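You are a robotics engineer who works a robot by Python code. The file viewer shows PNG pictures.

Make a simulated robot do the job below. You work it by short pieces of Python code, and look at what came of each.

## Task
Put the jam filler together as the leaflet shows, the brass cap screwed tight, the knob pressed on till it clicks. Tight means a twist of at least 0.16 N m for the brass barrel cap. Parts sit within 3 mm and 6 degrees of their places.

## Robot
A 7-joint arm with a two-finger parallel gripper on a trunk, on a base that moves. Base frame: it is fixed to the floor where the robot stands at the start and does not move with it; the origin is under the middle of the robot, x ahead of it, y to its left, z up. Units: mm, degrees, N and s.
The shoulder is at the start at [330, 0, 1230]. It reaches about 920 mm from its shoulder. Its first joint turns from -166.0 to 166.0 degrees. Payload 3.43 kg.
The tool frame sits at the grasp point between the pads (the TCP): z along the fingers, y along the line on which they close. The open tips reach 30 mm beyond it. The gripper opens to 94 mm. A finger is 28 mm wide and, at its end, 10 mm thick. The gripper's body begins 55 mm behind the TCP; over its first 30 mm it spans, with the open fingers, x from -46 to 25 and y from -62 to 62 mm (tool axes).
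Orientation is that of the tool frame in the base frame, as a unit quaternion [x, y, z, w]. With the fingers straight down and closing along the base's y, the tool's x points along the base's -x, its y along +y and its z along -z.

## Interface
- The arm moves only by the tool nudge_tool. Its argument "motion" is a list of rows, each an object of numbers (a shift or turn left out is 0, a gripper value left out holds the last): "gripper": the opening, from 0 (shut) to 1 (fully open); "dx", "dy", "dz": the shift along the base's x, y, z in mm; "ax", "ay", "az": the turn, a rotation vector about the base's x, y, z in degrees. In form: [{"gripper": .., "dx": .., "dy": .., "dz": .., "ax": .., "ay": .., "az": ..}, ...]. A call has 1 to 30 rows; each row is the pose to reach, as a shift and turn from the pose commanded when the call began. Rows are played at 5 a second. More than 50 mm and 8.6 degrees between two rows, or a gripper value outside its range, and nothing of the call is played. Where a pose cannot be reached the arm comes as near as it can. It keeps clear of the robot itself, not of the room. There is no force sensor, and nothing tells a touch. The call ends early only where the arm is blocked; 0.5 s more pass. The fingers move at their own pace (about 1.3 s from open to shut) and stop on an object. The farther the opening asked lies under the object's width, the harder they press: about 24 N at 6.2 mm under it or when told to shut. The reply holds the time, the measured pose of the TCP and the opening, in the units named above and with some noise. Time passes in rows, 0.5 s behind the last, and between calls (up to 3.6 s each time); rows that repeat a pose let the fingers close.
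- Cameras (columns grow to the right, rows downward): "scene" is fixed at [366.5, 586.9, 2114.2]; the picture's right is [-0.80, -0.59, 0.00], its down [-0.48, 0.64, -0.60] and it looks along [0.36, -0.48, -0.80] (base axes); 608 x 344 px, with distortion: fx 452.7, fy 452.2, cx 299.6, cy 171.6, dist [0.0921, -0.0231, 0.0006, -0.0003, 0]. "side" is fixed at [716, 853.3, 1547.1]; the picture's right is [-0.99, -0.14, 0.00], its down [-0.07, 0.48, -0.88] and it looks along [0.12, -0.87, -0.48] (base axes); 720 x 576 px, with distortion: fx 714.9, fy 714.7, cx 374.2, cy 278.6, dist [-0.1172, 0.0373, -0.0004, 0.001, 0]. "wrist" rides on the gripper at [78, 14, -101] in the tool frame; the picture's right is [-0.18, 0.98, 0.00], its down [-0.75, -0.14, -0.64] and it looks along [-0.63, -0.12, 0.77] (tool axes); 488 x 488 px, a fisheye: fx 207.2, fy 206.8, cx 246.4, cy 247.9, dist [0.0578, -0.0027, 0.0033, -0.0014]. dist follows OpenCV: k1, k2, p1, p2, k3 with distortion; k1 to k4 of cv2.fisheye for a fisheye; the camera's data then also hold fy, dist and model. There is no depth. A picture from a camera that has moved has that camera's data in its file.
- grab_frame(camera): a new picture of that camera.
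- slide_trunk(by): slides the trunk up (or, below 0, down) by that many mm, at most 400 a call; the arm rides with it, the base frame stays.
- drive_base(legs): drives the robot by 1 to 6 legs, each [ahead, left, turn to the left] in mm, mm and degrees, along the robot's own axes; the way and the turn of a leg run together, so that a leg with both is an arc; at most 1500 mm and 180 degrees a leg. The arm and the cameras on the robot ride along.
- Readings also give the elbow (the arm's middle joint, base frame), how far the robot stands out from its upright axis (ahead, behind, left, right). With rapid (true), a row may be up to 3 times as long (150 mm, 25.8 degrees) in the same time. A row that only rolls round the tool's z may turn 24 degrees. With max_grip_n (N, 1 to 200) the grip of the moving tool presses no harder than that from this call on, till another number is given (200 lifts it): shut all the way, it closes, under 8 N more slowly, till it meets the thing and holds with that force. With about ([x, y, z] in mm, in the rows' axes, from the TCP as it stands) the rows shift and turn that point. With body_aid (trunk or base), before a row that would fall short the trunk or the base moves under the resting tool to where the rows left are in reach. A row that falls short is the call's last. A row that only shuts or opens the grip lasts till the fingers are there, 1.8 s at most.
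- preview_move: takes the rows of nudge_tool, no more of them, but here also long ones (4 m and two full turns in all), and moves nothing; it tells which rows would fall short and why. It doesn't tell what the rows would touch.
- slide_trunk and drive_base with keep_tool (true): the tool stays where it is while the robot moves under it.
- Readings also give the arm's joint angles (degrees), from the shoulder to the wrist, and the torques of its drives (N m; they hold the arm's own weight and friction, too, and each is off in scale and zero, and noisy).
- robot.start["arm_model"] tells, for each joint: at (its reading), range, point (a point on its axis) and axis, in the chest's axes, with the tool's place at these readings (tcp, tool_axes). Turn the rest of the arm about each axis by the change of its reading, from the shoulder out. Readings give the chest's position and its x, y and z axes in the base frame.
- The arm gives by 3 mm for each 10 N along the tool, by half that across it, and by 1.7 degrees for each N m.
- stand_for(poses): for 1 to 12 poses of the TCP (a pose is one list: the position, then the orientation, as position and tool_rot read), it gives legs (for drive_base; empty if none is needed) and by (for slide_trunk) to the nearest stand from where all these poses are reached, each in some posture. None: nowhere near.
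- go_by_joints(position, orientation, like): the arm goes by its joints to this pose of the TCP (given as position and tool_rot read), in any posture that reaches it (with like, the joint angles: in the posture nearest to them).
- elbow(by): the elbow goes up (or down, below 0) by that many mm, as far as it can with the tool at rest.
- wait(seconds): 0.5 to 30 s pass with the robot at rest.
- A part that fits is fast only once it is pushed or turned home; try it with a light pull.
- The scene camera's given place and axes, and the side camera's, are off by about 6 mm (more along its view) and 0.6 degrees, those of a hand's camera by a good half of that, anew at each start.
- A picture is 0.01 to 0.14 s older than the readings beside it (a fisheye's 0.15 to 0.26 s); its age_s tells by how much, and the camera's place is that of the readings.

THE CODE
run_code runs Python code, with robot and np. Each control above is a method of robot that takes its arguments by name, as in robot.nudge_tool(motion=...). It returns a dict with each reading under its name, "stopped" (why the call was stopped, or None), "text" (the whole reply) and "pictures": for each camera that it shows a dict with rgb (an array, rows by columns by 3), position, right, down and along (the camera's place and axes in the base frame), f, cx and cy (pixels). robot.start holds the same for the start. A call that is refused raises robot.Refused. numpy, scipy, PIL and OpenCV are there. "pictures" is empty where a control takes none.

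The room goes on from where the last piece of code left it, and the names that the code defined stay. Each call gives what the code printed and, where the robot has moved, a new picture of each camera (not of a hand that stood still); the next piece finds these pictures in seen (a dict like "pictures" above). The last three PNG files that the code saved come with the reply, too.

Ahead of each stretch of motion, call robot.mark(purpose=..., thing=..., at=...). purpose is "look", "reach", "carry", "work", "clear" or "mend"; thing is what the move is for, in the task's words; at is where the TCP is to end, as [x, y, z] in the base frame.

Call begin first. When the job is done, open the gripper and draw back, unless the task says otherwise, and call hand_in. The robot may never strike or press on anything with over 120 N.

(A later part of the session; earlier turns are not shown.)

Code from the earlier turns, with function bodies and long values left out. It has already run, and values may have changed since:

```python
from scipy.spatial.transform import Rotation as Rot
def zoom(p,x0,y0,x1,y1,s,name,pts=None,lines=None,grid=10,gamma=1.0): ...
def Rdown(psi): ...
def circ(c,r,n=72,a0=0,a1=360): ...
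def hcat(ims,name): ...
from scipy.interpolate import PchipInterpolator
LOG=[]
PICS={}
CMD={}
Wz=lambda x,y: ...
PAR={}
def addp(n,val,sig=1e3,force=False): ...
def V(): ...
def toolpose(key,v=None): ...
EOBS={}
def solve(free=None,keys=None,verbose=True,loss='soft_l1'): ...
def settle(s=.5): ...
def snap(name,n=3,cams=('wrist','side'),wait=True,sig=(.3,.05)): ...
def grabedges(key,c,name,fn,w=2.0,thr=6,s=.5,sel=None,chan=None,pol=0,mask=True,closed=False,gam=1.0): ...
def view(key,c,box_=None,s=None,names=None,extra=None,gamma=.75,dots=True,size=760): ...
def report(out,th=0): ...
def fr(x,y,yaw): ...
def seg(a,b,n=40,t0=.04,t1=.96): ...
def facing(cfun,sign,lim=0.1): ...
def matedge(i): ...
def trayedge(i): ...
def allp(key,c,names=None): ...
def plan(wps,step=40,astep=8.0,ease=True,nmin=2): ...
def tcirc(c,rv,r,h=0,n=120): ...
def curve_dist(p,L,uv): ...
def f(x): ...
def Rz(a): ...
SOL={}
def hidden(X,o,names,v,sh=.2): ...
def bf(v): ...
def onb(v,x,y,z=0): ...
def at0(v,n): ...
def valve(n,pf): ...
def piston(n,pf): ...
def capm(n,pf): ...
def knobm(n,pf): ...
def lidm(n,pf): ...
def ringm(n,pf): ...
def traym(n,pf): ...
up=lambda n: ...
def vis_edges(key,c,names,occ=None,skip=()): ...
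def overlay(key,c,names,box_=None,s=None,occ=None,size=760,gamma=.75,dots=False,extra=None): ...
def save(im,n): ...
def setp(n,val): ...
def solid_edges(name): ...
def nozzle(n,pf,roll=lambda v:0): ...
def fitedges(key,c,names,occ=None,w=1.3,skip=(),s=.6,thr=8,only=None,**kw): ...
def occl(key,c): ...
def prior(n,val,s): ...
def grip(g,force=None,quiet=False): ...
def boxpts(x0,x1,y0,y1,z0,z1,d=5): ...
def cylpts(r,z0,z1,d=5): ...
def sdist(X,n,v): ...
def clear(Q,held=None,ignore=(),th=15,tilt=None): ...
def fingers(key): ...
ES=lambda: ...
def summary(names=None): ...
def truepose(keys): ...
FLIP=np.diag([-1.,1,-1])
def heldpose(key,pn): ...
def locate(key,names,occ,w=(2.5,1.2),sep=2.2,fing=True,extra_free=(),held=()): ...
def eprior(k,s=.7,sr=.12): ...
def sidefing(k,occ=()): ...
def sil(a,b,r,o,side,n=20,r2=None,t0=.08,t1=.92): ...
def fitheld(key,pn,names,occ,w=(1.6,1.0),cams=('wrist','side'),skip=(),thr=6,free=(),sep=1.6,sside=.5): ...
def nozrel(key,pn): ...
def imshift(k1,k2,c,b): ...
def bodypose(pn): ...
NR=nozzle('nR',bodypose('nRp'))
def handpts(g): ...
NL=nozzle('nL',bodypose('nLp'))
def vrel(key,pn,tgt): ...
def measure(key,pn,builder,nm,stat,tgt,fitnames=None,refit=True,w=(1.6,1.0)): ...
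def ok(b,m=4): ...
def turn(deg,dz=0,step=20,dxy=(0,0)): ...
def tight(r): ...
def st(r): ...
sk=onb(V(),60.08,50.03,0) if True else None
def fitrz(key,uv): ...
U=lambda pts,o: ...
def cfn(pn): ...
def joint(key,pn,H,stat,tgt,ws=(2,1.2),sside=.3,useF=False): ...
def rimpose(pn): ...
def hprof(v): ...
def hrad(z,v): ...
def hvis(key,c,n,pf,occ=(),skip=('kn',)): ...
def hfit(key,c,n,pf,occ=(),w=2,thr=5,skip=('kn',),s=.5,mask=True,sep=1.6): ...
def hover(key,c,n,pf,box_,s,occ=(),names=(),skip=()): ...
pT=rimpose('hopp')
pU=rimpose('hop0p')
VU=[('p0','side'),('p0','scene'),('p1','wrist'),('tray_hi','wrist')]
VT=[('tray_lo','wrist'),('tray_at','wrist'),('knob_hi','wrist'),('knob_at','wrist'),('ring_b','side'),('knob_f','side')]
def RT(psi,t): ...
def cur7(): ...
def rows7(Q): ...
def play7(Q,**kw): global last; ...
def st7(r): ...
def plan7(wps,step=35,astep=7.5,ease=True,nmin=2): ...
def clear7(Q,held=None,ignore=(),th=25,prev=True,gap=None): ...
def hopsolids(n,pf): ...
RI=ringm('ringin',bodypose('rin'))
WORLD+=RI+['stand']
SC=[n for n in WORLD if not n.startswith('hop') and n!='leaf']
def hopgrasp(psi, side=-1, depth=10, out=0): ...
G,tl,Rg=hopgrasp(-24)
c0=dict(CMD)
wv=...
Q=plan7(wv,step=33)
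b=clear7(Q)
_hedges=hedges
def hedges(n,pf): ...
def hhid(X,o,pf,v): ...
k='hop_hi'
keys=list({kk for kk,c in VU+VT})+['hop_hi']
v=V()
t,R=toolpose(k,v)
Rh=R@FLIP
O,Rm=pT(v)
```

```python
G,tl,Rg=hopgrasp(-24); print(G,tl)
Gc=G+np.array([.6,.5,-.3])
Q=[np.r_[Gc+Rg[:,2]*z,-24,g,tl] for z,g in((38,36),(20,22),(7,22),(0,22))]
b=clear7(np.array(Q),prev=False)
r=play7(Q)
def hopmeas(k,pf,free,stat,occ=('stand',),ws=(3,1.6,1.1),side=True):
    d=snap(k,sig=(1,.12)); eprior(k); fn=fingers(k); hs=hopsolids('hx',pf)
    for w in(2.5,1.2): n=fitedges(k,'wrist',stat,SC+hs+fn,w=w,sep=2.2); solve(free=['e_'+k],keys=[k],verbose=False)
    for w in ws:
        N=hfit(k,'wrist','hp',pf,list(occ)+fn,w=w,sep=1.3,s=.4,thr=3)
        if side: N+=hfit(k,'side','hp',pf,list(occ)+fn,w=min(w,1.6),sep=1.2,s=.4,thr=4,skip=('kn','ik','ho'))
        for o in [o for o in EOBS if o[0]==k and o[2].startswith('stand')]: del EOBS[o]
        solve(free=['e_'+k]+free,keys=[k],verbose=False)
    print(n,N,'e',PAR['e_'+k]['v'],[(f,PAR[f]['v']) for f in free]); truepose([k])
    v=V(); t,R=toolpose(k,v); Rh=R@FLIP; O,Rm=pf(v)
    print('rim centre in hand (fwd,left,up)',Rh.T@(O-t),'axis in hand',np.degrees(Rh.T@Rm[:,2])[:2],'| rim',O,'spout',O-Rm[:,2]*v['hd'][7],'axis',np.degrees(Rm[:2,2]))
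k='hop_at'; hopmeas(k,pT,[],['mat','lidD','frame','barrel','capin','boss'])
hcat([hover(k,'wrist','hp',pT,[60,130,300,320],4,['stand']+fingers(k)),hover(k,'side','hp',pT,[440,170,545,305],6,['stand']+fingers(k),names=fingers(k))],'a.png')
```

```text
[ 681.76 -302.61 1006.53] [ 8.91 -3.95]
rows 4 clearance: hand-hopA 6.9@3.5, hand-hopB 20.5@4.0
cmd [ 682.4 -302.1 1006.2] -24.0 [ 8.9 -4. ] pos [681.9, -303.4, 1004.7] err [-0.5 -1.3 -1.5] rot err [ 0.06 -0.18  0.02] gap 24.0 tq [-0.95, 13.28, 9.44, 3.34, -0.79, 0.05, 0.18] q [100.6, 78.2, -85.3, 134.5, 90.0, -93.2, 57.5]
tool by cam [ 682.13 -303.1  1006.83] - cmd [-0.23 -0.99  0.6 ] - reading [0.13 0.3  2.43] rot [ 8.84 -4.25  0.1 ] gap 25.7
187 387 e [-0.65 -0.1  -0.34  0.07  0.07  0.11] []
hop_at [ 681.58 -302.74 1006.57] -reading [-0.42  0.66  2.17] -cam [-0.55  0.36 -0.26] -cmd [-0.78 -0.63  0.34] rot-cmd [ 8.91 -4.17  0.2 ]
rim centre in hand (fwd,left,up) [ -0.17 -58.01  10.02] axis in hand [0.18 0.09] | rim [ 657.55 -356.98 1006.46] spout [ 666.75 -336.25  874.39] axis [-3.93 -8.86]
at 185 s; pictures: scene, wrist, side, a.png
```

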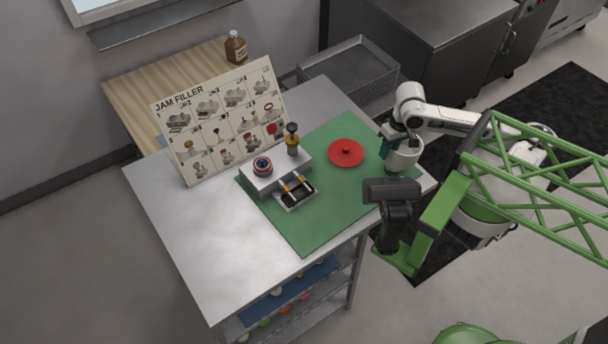

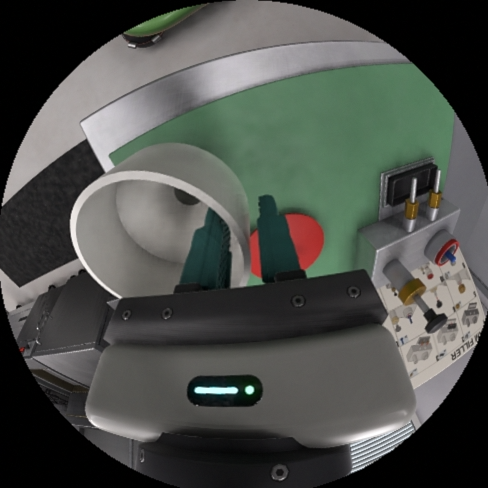

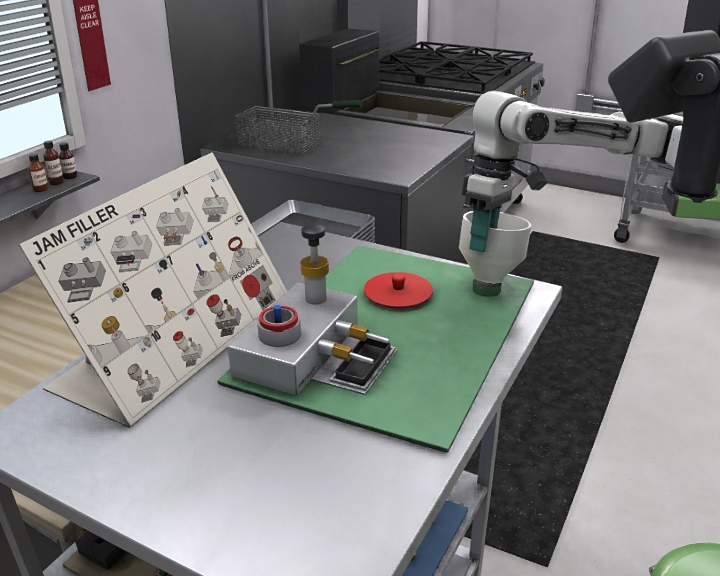

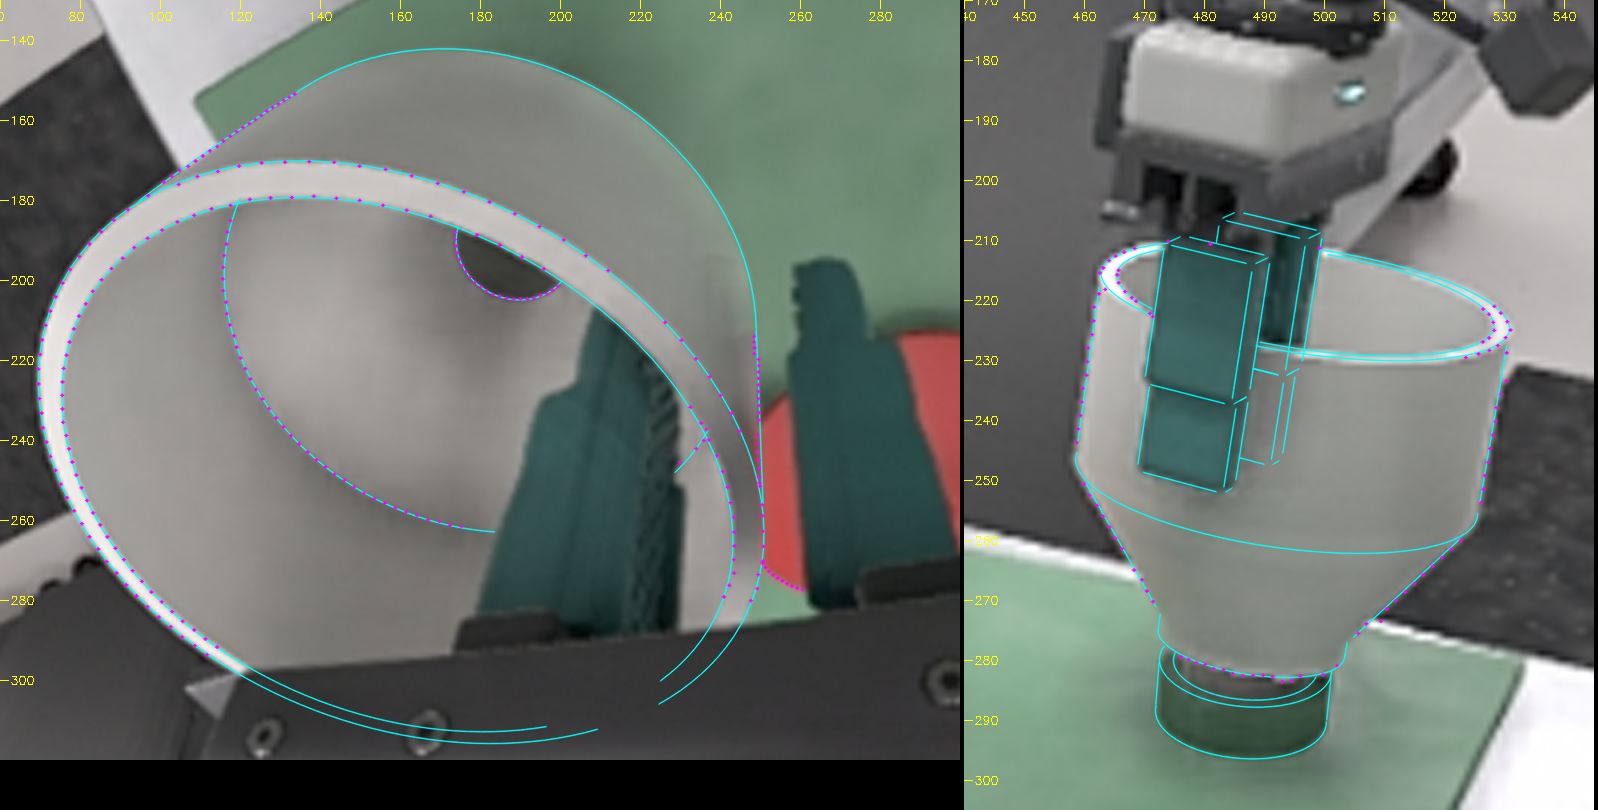

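```python
q=cur7(); q[4]=0; r=play7([q],max_grip_n=26)
addp('h_hop',[-.2,-58.5,10,0,0,0],[2,2,2,2,2,.01],force=True)
k='hop_grip'; hopmeas(k,heldpose(k,'h_hop'),['h_hop'],['mat','lidD','frame','barrel','capin','boss'])
st7(LOG[-1][1])
hcat([hover(k,'wrist','hp',heldpose(k,'h_hop'),[60,130,300,320],4,['stand']+fingers(k)),hover(k,'side','hp',heldpose(k,'h_hop'),[440,170,545,305],6,['stand']+fingers(k),names=fingers(k))],'a.png')
```

```text
cmd [ 682.4 -302.1 1006.2] -24.0 [ 8.9 -4. ] pos [682.2, -303.4, 1005.1] err [-0.2 -1.3 -1.1] rot err [ 0.17 -0.21  0.02] gap 7.6 tq [-0.4, 13.22, 9.37, 3.13, -0.89, 0.03, 0.24] q [100.5, 78.2, -85.2, 134.4, 90.1, -93.3, 57.5]
tool by cam [ 682.38 -301.3  1005.94] - cmd [ 0.02  0.81 -0.29] - reading [0.28 2.1  0.84] rot [ 8.98 -4.25  0.03] gap 7.5
184 342 e [-0.49 -0.9   1.15 -0.13  0.11  0.02] [('h_hop', array([ -0.13, -58.86,   9.5 ,   0.03,   0.22,   0.  ]))]
hop_grip [ 682.   -301.75 1007.17] -reading [-0.1   1.65  2.07] -cam [-0.38 -0.44  1.23] -cmd [-0.36  0.36  0.94] rot-cmd [ 8.86 -4.14  0.05]
rim centre in hand (fwd,left,up) [ -0.13 -58.86   9.5 ] axis in hand [ 0.22 -0.03] | rim [ 657.57 -356.63 1006.46] spout [ 666.74 -335.73  874.42] axis [-3.92 -8.94]
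cmd [ 682.4 -302.1 1006.2] -24.0 [ 8.9 -4. ] pos [682.1, -303.4, 1005.1] err [-0.3 -1.3 -1.1] rot err [ 0.17 -0.21  0.02] gap 7.5 tq [-0.29, 13.35, 9.2, 2.39, -0.95, 0.0, 0.17] q [100.6, 78.2, -85.2, 134.4, 90.1, -93.3, 57.5]
at 187 s; pictures: scene, wrist, side, a.png
```

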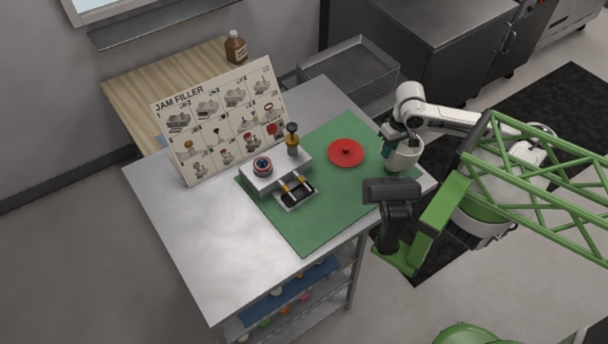

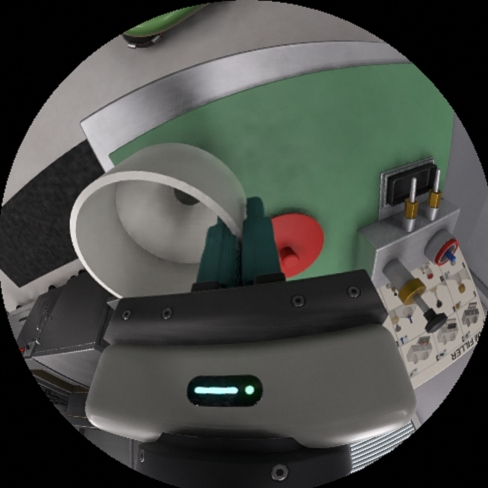

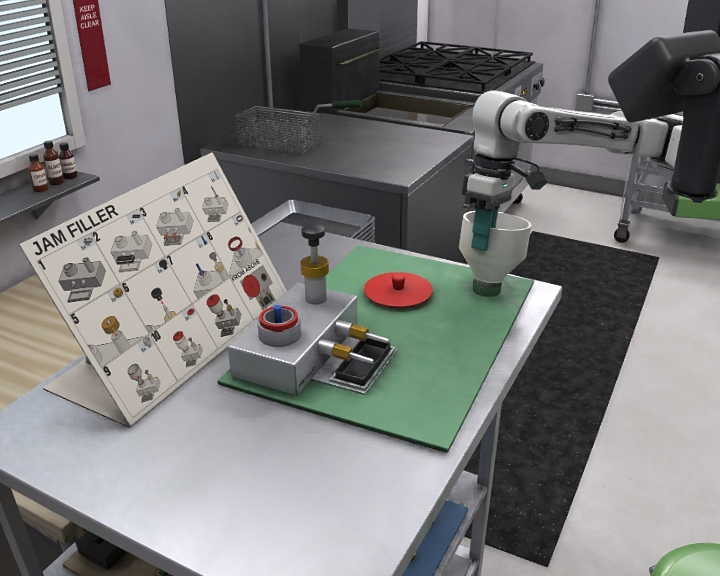

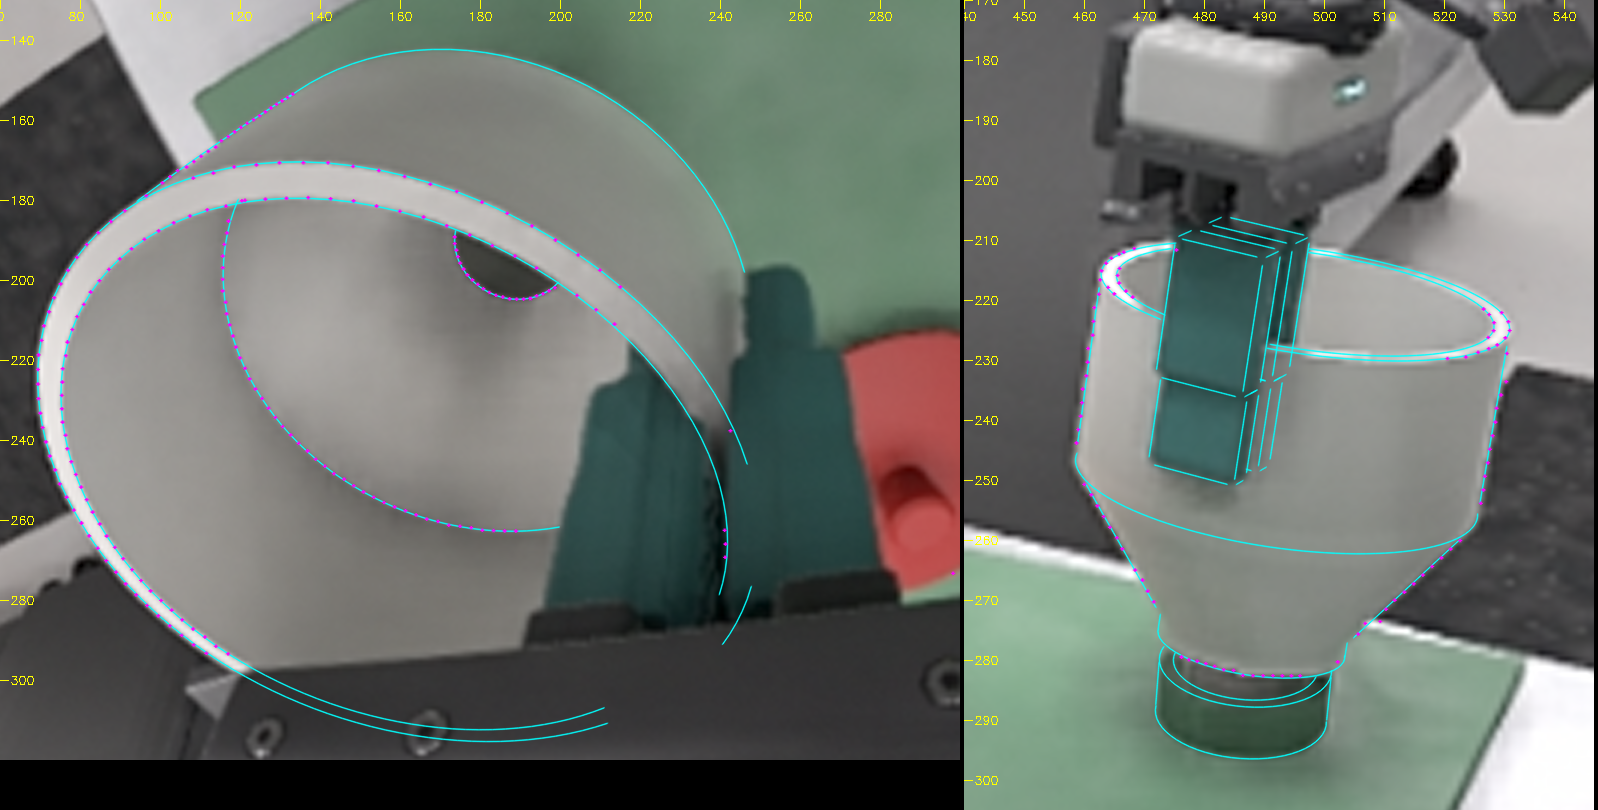

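```python
def spout_in_hand():
    h=V()['h_hop']; return h[:3]-Rot.from_rotvec(np.radians(h[3:])).as_matrix()[:,2]*V()['hd'][7]
Sh=spout_in_hand(); print(Sh)
def tcp_for(S,psi,t): return np.array(S,float)-RT(psi,t).as_matrix()@FLIP@Sh
S0=CMD['p']+RT(-24,CMD['t']).as_matrix()@FLIP@Sh; off=S0-np.array([666.74,-335.73,874.42]); print(S0,off)
t0=CMD['t'].copy()
Q=[np.r_[tcp_for(np.array(S)+off,-24,t0*f),-24,0,t0*f] for S,f in(([666.7,-336.1,877.5],.85),([666.7,-336.5,882.5],.6),([666.6,-336.8,890],.33),([666.6,-337,902],.1),([668,-335,918],0))]
print(np.round(Q,1))
robot.mark(purpose='carry',thing='hopper',at=tcp_for([sk[0],sk[1],943.5],-24,(0,0)).tolist())
r=play7(Q)
for n in('hopA','hopB','hopC'): WORLD.remove(n)
prior('h_hop',V()['h_hop'],[1,1,2,2,3,.01])
k='hop_up'; hopmeas(k,heldpose(k,'h_hop'),['h_hop'],['mat','lidD','frame','barrel','capin','boss'],occ=())
hcat([hover(k,'wrist','hp',heldpose(k,'h_hop'),[60,130,300,320],3.5,fingers(k)),hover(k,'side','hp',heldpose(k,'h_hop'),[440,170,545,305],6,['stand']+fingers(k),names=fingers(k)),zoom(PICS[k]['side'],465,245,510,305,12,None,gamma=.7)],'a.png')
```

```text
[  -0.65  -58.79 -124.5 ]
[ 666.74 -335.51  873.58] [ 0.    0.22 -0.84]
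[[ 683.7 -299.4 1008.3  -24.     0.     7.6   -3.4]
 [ 685.9 -294.7 1011.5  -24.     0.     5.3   -2.4]
 [ 688.2 -289.6 1016.8  -24.     0.     2.9   -1.3]
 [ 690.2 -285.3 1026.6  -24.     0.     0.9   -0.4]
 [ 692.5 -281.3 1041.7  -24.     0.     0.    -0. ]]
cmd [ 692.5 -281.3 1041.7] -24.0 [ 0. -0.] pos [690.7, -281.0, 1042.5] err [-1.8  0.3  0.8] rot err [-0.02 -0.11 -0.13] gap 7.5 tq [-0.95, 13.63, 10.17, 1.4, -1.04, -0.19, 0.16] q [93.3, 85.3, -83.1, 137.2, 91.7, -98.1, 67.8]
tool by cam [ 692.54 -281.21 1042.11] - cmd [0.03 0.14 0.45] - reading [ 1.84 -0.31 -0.19] rot [-0.04 -0.07 -0.1 ] gap 7.5
186 357 e [-0.52  0.6   0.74 -0.35 -0.05  0.06] [('h_hop', array([ -0.07, -58.92,   9.18,   0.28,   0.26,  -0.  ]))]
hop_up [ 692.13 -280.15 1042.85] -reading [1.43 0.75 0.55] -cam [-0.41  1.06  0.74] -cmd [-0.38  1.19  1.19] rot-cmd [-0.39 -0.12 -0.04]
rim centre in hand (fwd,left,up) [ -0.07 -58.92   9.18] axis in hand [ 0.26 -0.28] | rim [ 667.94 -334.33 1052.34] spout [ 667.93 -334.39  918.34] axis [0.   0.02]
at 188 s; pictures: scene, wrist, side
```

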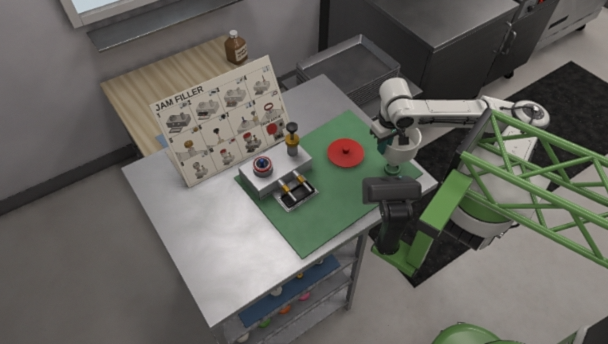

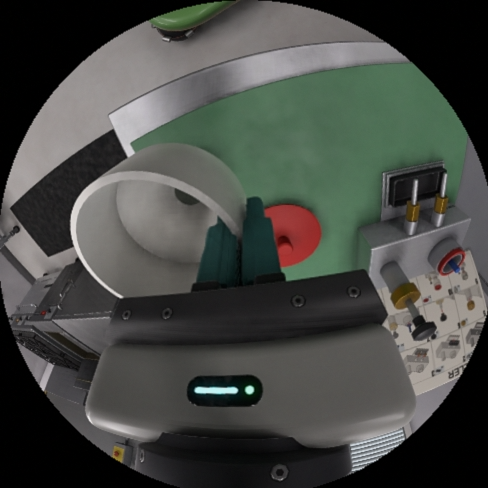

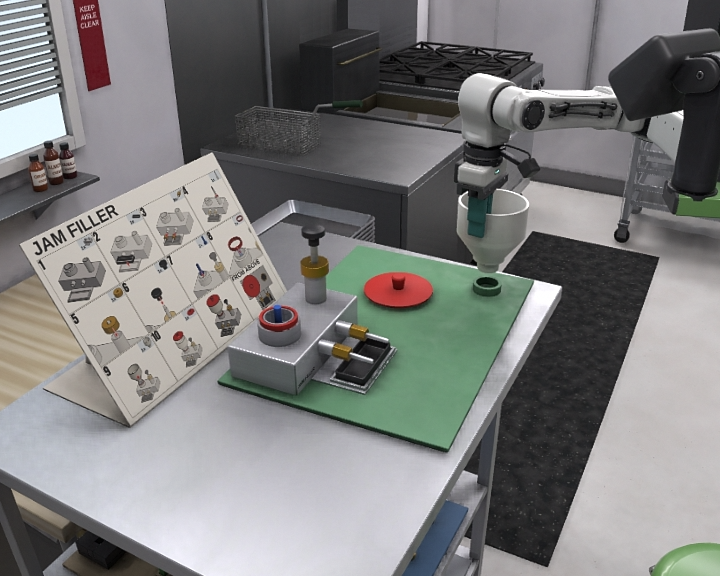

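```python
hcat([hover(k,'side','hp',heldpose(k,'h_hop'),[465,245,510,305],12,['stand']+fingers(k)),zoom(PICS[k]['side'],465,245,510,305,12,None,gamma=.7)],'b.png')
Sh=spout_in_hand(); h=V()['h_hop']
def hp_pts():
    v=V(); P_=np.vstack([circ([0,0,-d],float(hrad(np.array([-d]),v)[0]),48) for d in(0.1,15,30,45,59.8,70,80,90,100,106,112.4,113,123,133.9)]+[circ([0,0,-133.9],15.6,24)])
    return (P_@Rot.from_rotvec(np.radians(h[3:])).as_matrix().T+h[:3])@FLIP.T
HP=hp_pts()
T=lambda S:tcp_for(S,-24,(0,0))
wv=[(T([720,-265,965]),-24,0),(T([850,-95,1000]),-24,0),(T([965,-47,1002]),-24,0),(T([sk[0]+.3,sk[1],990]),-24,0),(T([sk[0]+.5,sk[1],971]),-24,0)]
Q=plan7(wv,step=30); b=clear7(Q,HP,th=40); print(Q.round(1))
```

```text
rows 18 clearance: held-lip 6.5@18.0, held-ringin 7.7@18.0, held-valveinS 9.1@16.8, held-boss 14.4@18.0, held-stand 30.2@0.2, held-knobinH 30.6@13.8, held-valveinD 34.4@18.0
every row is in reach
[[ 700.4 -270.7 1050.9  -24.     0.     0.     0. ]
 [ 715.1 -251.  1067.1  -24.     0.     0.     0. ]
 [ 730.5 -230.4 1081.2  -24.     0.     0.     0. ]
 [ 747.1 -208.3 1091.1  -24.     0.     0.     0. ]
 [ 763.3 -184.8 1098.4  -24.     0.     0.     0. ]
 [ 778.7 -160.7 1104.8  -24.     0.     0.     0. ]
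 [ 794.2 -136.2 1110.4  -24.     0.     0.     0. ]
 [ 810.1 -112.  1115.3  -24.     0.     0.     0. ]
 [ 827.2  -88.5 1119.3  -24.     0.     0.     0. ]
 [ 846.2  -66.3 1122.5  -24.     0.     0.     0. ]
 [ 867.9  -46.6 1124.5  -24.     0.     0.     0. ]
 [ 892.6  -30.6 1125.4  -24.     0.     0.     0. ]
 [ 918.5  -16.8 1126.   -24.     0.     0.     0. ]
 [ 945.5   -5.2 1126.5  -24.     0.     0.     0. ]
 [ 973.6    3.3 1126.8  -24.     0.     0.     0. ]
 [1002.3    7.1 1123.8  -24.     0.     0.     0. ]
 [1013.5    7.8 1106.1  -24.     0.     0.     0. ]
 [1013.6    7.8 1095.8  -24.     0.     0.     0. ]]
at 188 s; pictures: scene, wrist, side, b.png
```

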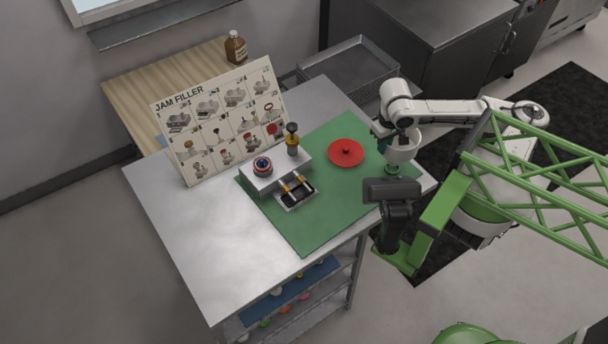

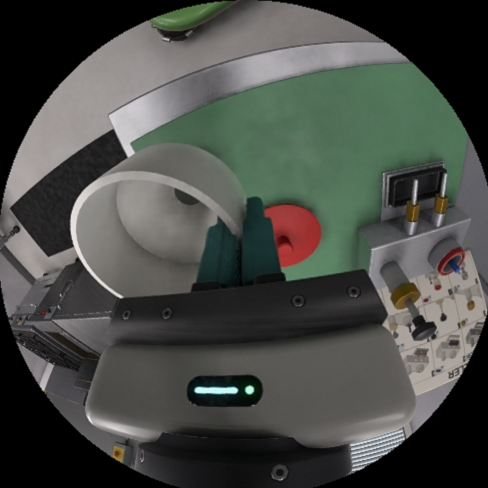

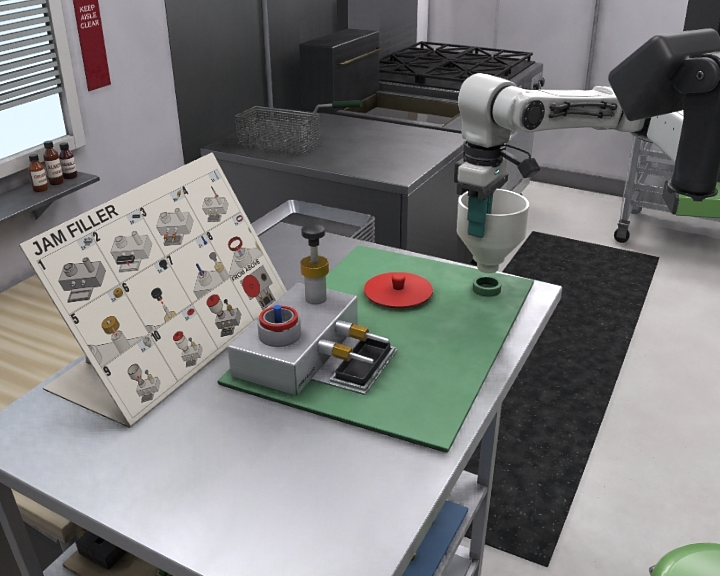

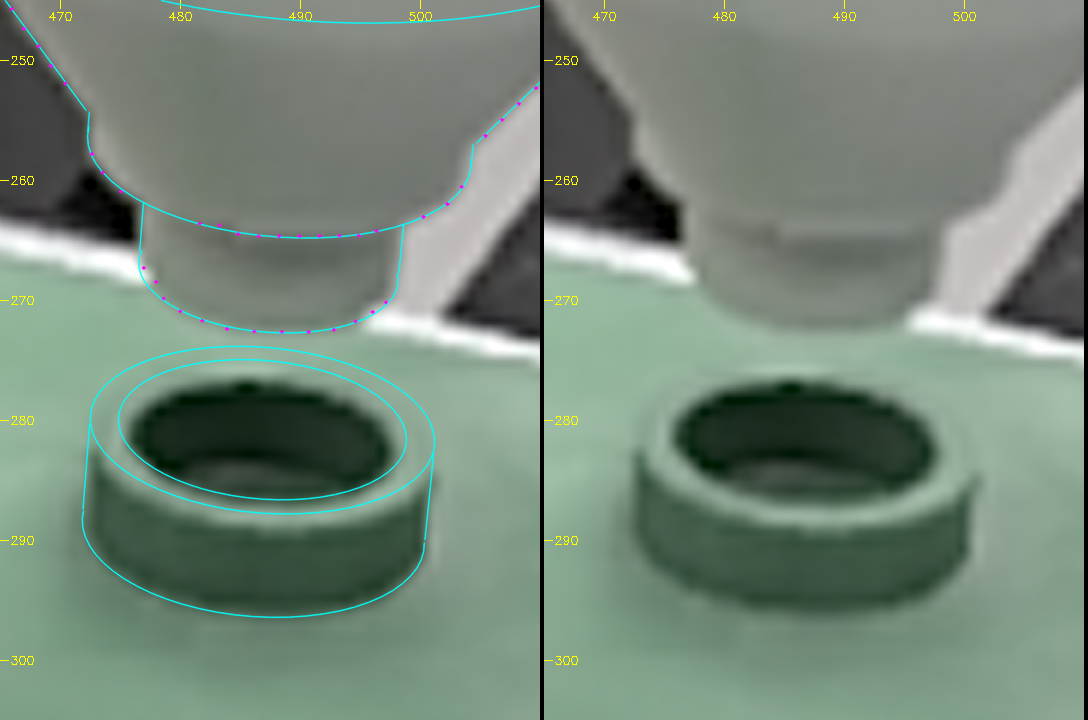

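```python
ok(b,5)
r=play7(Q)
STATH=['mat','lidD','frame','barrel','capin','knobinH','body','plate']
prior('h_hop',V()['h_hop'],[.5,.5,.5,1,1,.01])
k='hop_pre'; hopmeas(k,heldpose(k,'h_hop'),['h_hop'],STATH,occ=())
print('socket',sk)
hcat([hover(k,'wrist','hp',heldpose(k,'h_hop'),[0,0,488,330],1.9,fingers(k),names=STATH),hover(k,'side','hp',heldpose(k,'h_hop'),[225,215,325,350],6,fingers(k),names=['ringin','boss'])],'a.png')
```

```text
cmd [1013.6    7.8 1095.8] -24.0 [0. 0.] pos [1014.1, 9.9, 1098.4] err [0.5 2.1 2.6] rot err [-0.02 -0.11 -0.13] gap 7.5 tq [-1.04, 20.62, 9.29, 1.05, -1.17, -0.18, 0.18] q [23.4, 96.4, -86.6, 72.4, 95.0, -95.1, 73.5]
tool by cam [1014.2     8.69 1097.4 ] - cmd [0.63 0.92 1.58] - reading [ 0.5  -0.71 -1.  ] rot [-0.03 -0.07 -0.03] gap 7.5
138 404 e [-1.46  1.45  0.1  -0.08 -0.05  0.  ] [('h_hop', array([ -0.07, -59.04,   9.04,   0.32,   0.21,   0.  ]))]
hop_pre [1012.85   10.6  1097.5 ] -reading [-0.85  1.2  -0.9 ] -cam [-1.35  1.91  0.1 ] -cmd [-0.72  2.83  1.68] rot-cmd [-0.11 -0.12 -0.03]
rim centre in hand (fwd,left,up) [ -0.07 -59.04   9.04] axis in hand [ 0.21 -0.32] | rim [ 988.61  -43.74 1106.59] spout [988.76 -43.1  972.59] axis [-0.06 -0.27]
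socket [988.76 -45.17 870.47]
at 193 s; pictures: scene, wrist, side, a.png
```

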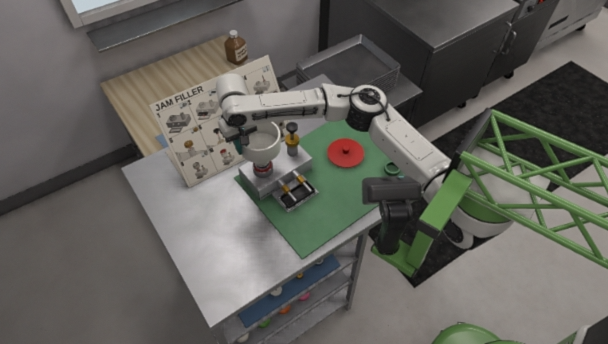

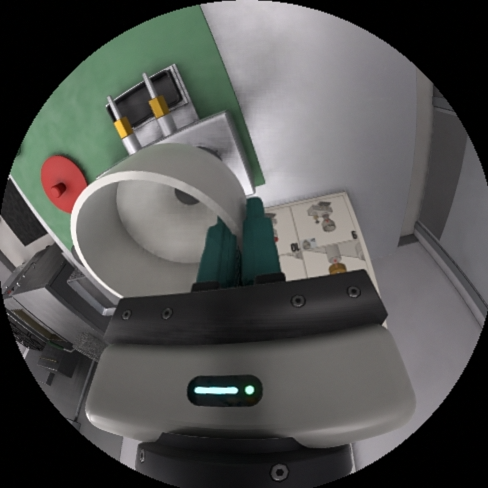

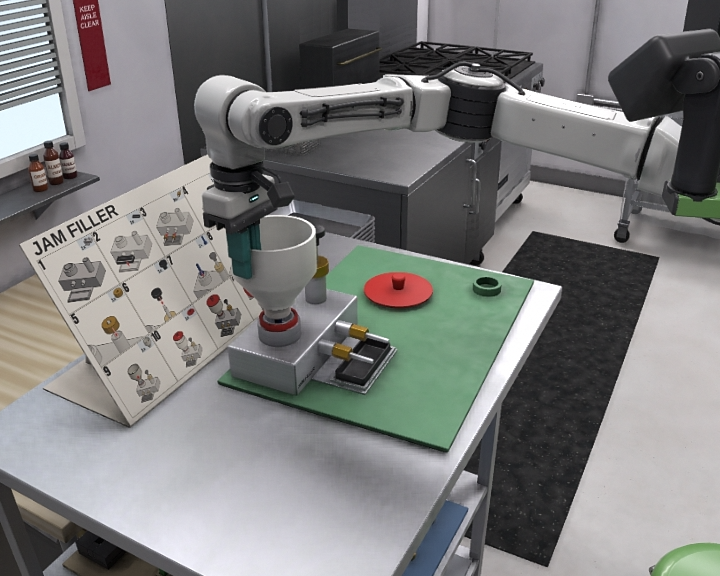

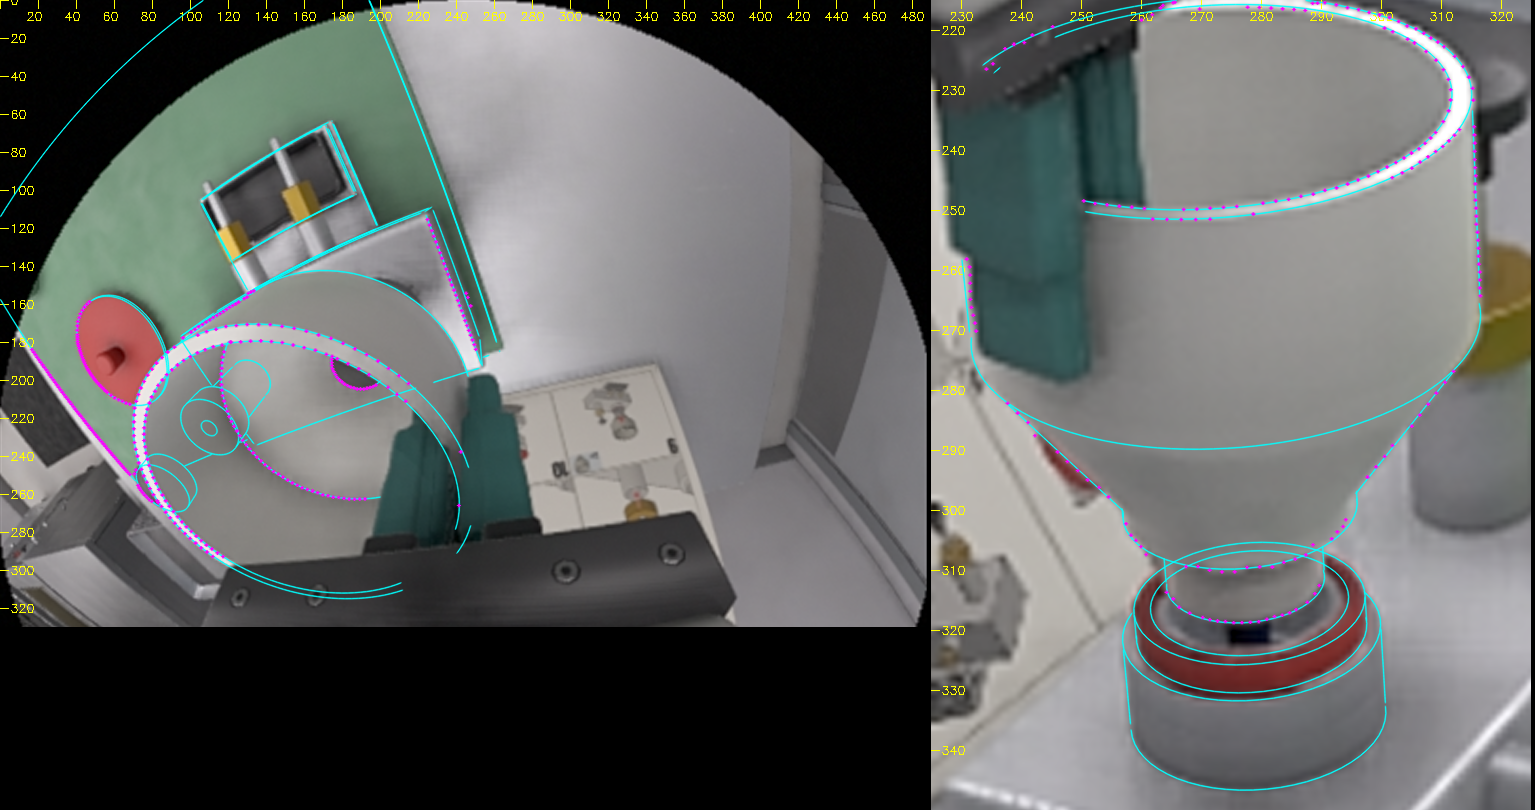

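```python
q=cur7(); Q=[q+np.r_[0,-1.2,-2.8,0,0,0,0],q+np.r_[0,-1.7,-5.2,0,0,0,0]]
r=play7(Q)
STATH=['mat','lidD','frame','body','plate']+NR+NL
prior('h_hop',V()['h_hop'],[.2,.2,.2,.3,.3,.01])
k='hop_a'; hopmeas(k,heldpose(k,'h_hop'),['h_hop'],STATH,occ=('ringin',))
print('socket',sk, PAR['e_'+k]['sd'])
hs=hopsolids('hx',heldpose(k,'h_hop'))
hcat([overlay(k,'wrist',STATH,[30,0,280,230],3.6,occ=SC+hs+fingers(k),dots=True),hover(k,'side','hp',heldpose(k,'h_hop'),[245,285,310,350],10,fingers(k),names=['ringin','boss'])],'a.png')
```

```text
cmd [1013.6    6.1 1090.6] -24.0 [0. 0.] pos [1013.2, 7.4, 1090.4] err [-0.4  1.3 -0.2] rot err [-0.02 -0.11 -0.13] gap 7.5 tq [-1.13, 20.81, 9.89, 0.97, -1.25, -0.09, 0.23] q [23.8, 95.8, -86.8, 72.8, 94.6, -94.7, 73.5]
tool by cam [1014.41    7.62 1090.78] - cmd [0.85 1.55 0.16] - reading [1.11 0.22 0.48] rot [-0.18 -0.12 -0.13] gap 7.5
199 395 e [-1.28  0.2  -0.22  0.1   0.12  0.14] [('h_hop', array([ -0.07, -59.01,   9.03,   0.31,   0.24,   0.  ]))]
hop_a [1013.24    8.27 1090.56] -reading [-0.06  0.87  0.26] -cam [-1.18  0.66 -0.22] -cmd [-0.33  2.2  -0.06] rot-cmd [-0.08 -0.01  0.01]
rim centre in hand (fwd,left,up) [ -0.07 -59.01   9.03] axis in hand [ 0.24 -0.31] | rim [ 989.07  -46.06 1099.66] spout [988.88 -45.35 965.67] axis [ 0.08 -0.3 ]
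socket [988.76 -45.17 870.47] [0.14 0.22 0.14 0.03 0.05 0.06]
at 194 s; pictures: scene, wrist, side, a.png
```

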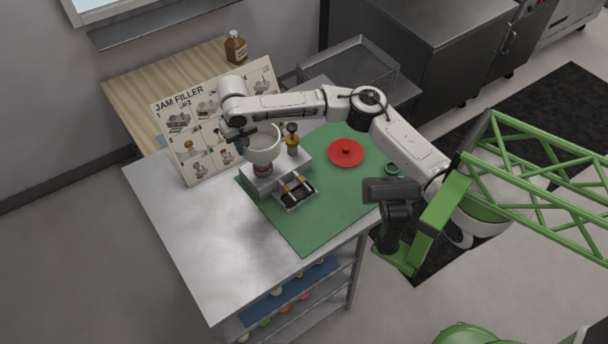

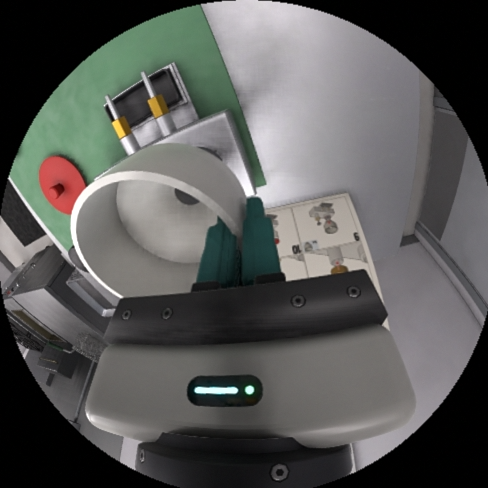

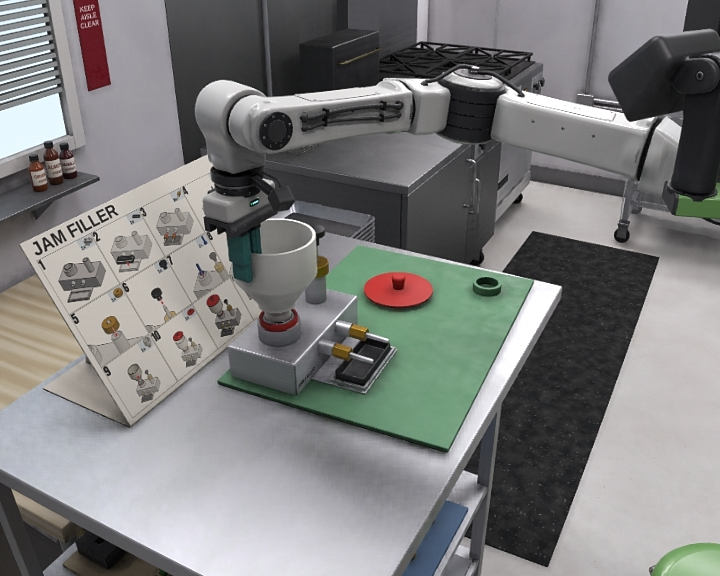

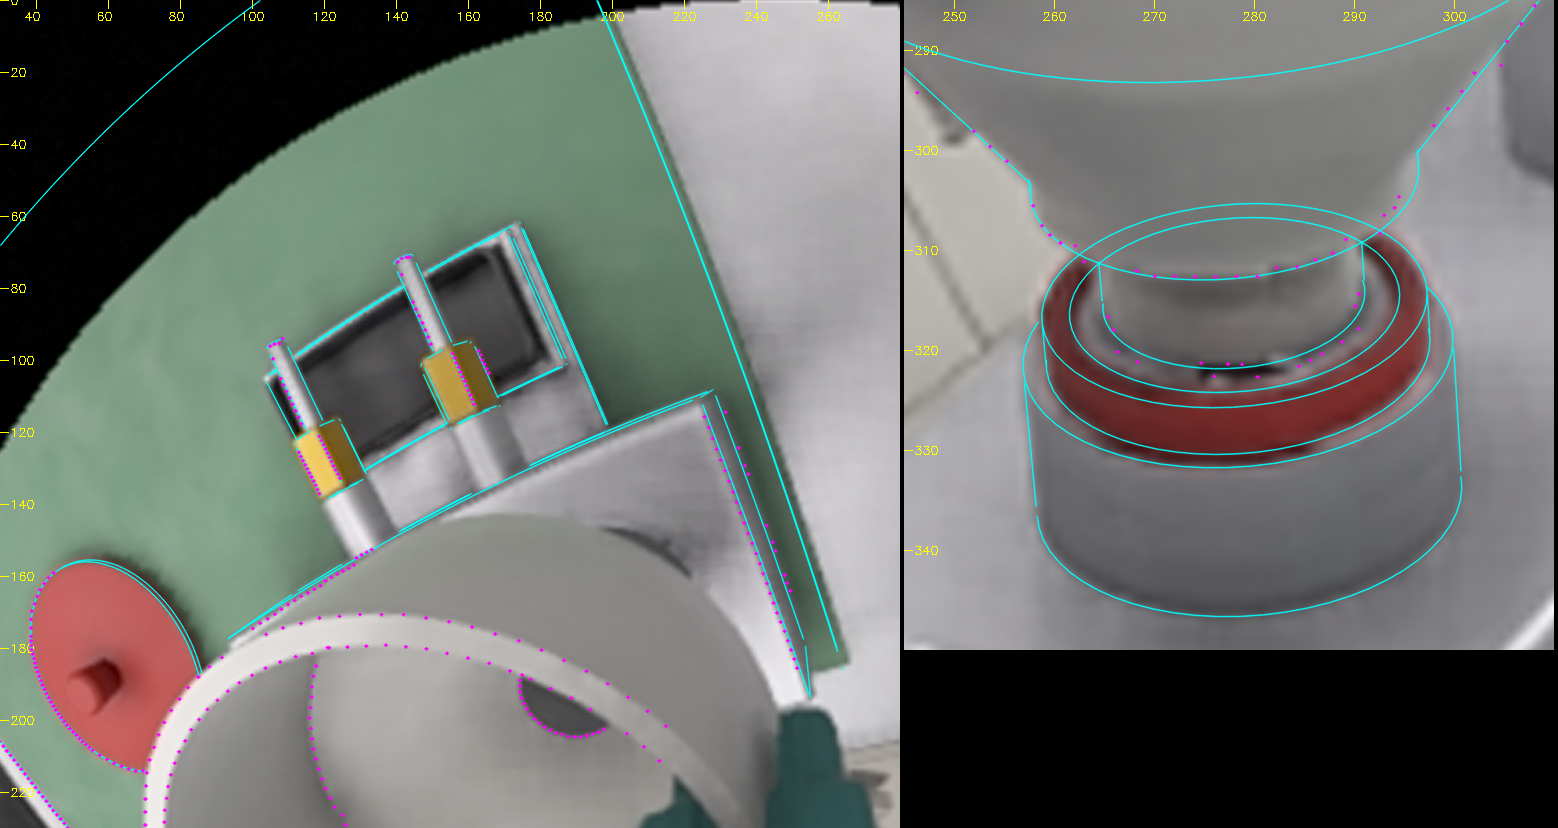

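```python
q=cur7(); dz=lambda z:q+np.r_[0,0,-z,0,0,0,0]
r=play7([dz(1.5),dz(3.5),dz(6)])
if r['position'][2]-CMD['p'][2]<2.2:
    r=play7([dz(11),dz(16),dz(20),dz(22.5)])
prior('h_hop',V()['h_hop'],[.5,.3,.5,1,1,.01])
k='hop_b'; hopmeas(k,heldpose(k,'h_hop'),['h_hop'],STATH,occ=('ringin',)); st7(LOG[-1][1])
hcat([hover(k,'side','hp',heldpose(k,'h_hop'),[245,285,310,350],10,fingers(k),names=['ringin','boss']),zoom(PICS[k]['side'],245,285,310,350,10,None,gamma=.8)],'a.png')
```

```text
cmd [1013.6    6.1 1084.6] -24.0 [0. 0.] pos [1014.1, 7.7, 1084.8] err [0.5 1.6 0.2] rot err [ 0.02  0.11 -0.24] gap 7.5 tq [0.18, 20.77, 9.58, 0.77, -1.26, -0.27, 0.13] q [23.8, 95.3, -86.9, 72.8, 94.2, -94.4, 73.5]
cmd [1013.6    6.1 1068.1] -24.0 [0. 0.] pos [1013.5, 8.1, 1069.7] err [-0.1  2.   1.6] rot err [-0.11  0.02 -0.24] gap 7.5 tq [2.56, 18.12, 7.98, 0.43, -1.07, -0.45, 0.1] q [23.9, 93.9, -87.6, 73.4, 92.9, -93.5, 73.9]
tool by cam [1014.15    8.96 1068.77] - cmd [0.58 2.89 0.65] - reading [ 0.65  0.76 -0.93] rot [-0.24 -0.16 -0.17] gap 7.5
195 408 e [-1.2  -0.16  0.77  0.04  0.17  0.2 ] [('h_hop', array([ -0.16, -59.02,   9.3 ,   0.08,   0.28,   0.  ]))]
hop_b [1013.06    9.26 1069.54] -reading [-0.44  1.06 -0.16] -cam [-1.09  0.3   0.77] -cmd [-0.51  3.19  1.42] rot-cmd [-0.2   0.    0.03]
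rim centre in hand (fwd,left,up) [ -0.16 -59.02   9.3 ] axis in hand [ 0.28 -0.08] | rim [ 988.83  -45.03 1079.03] spout [988.3  -45.07 945.03] axis [0.23 0.02]
cmd [1013.6    6.1 1068.1] -24.0 [0. 0.] pos [1013.5, 8.2, 1069.7] err [-0.1  2.1  1.6] rot err [-0.11  0.02 -0.24] gap 7.5 tq [2.39, 17.92, 7.41, 0.56, -1.21, -0.52, 0.09] q [23.9, 93.9, -87.5, 73.5, 92.9, -93.5, 73.9]
at 197 s; pictures: scene, wrist, side, a.png
```

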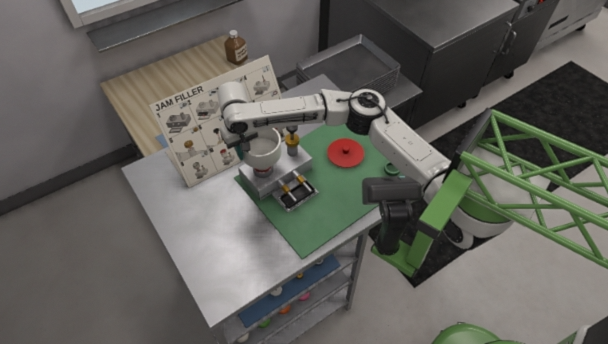

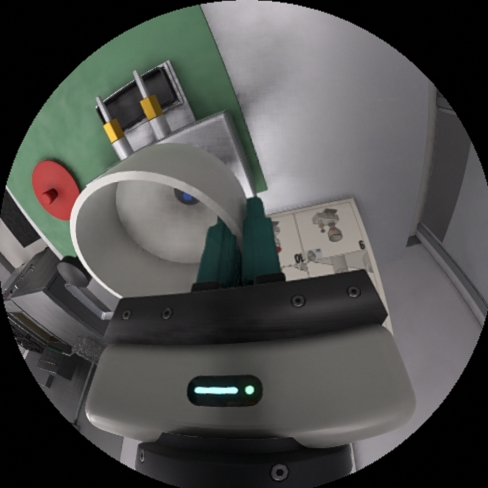

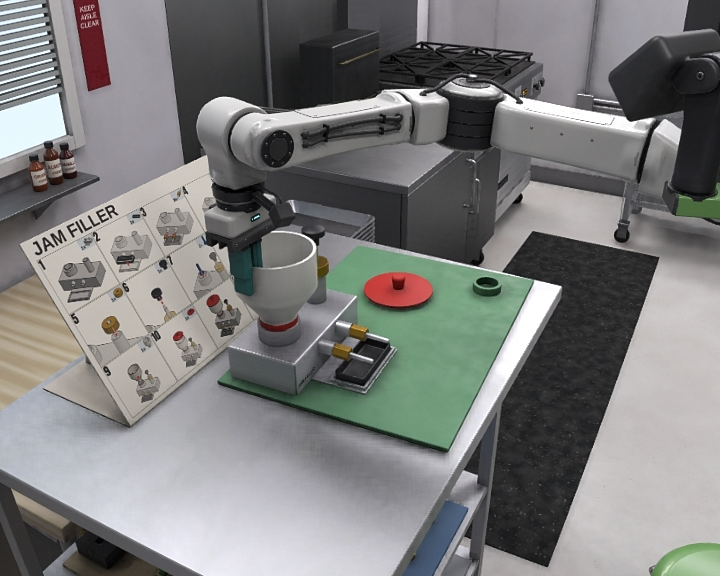

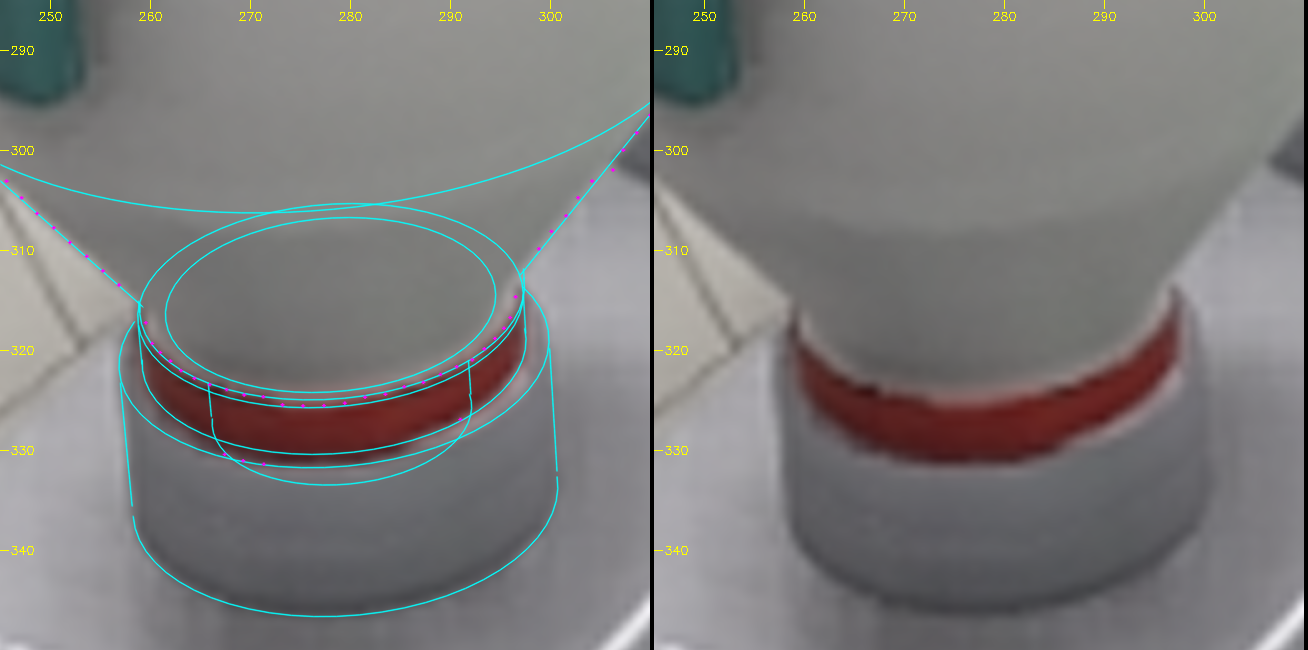

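```python
robot.mark(purpose='work',thing='hopper',at=[1013.3,8.5,1068])
q=cur7(); r=play7([q+np.r_[0,1.0,-1.8,0,0,0,0],q+np.r_[0,1.5,-3.5,0,0,0,0]])
prior('h_hop',V()['h_hop'],[.5,.3,.5,1,1,.01])
k='hop_c'; hopmeas(k,heldpose(k,'h_hop'),['h_hop'],STATH,occ=('ringin',)); st7(LOG[-1][1])
print(imshift('hop_b',k,'side',[275,232,320,300]),imshift('p0',k,'side',[228,350,300,398]))
hcat([hover(k,'side','hp',heldpose(k,'h_hop'),[245,285,310,350],10,fingers(k),names=['ringin','boss']),zoom(PICS[k]['side'],245,285,310,350,10,None,gamma=.8)],'b.png')
```

```text
cmd [1013.6    7.6 1064.6] -24.0 [0. 0.] pos [1013.4, 8.4, 1069.6] err [-0.2  0.8  5. ] rot err [-0.25 -0.06 -0.24] gap 7.5 tq [1.85, 16.66, 6.54, 0.05, -1.01, -0.37, 0.13] q [23.9, 94.9, -88.5, 73.4, 94.1, -92.8, 73.9]
tool by cam [1014.2     9.18 1068.7 ] - cmd [0.64 1.61 4.08] - reading [ 0.7   0.78 -0.9 ] rot [-0.22 -0.2  -0.18] gap 7.5
198 418 e [-1.21 -0.24  0.72  0.04  0.14  0.18] [('h_hop', array([ -0.14, -58.97,   9.47,  -0.06,   0.27,   0.  ]))]
hop_c [1013.1     9.4  1069.41] -reading [-0.4   1.   -0.19] -cam [-1.1   0.22  0.71] -cmd [-0.47  1.83  4.79] rot-cmd [-0.18 -0.06 -0.  ]
rim centre in hand (fwd,left,up) [ -0.14 -58.97   9.47] axis in hand [0.27 0.06] | rim [ 988.87  -44.85 1079.03] spout [988.37 -45.14 945.03] axis [0.21 0.13]
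cmd [1013.6    7.6 1064.6] -24.0 [0. 0.] pos [1013.5, 8.4, 1069.6] err [-0.1  0.8  5. ] rot err [-0.25 -0.06 -0.24] gap 7.5 tq [2.48, 17.42, 7.33, 0.25, -1.07, -0.37, 0.15] q [23.9, 94.9, -88.5, 73.3, 94.1, -92.9, 73.8]
[0.08 0.08] [1.23 0.69]
at 198 s; pictures: scene, wrist, side, b.png
```

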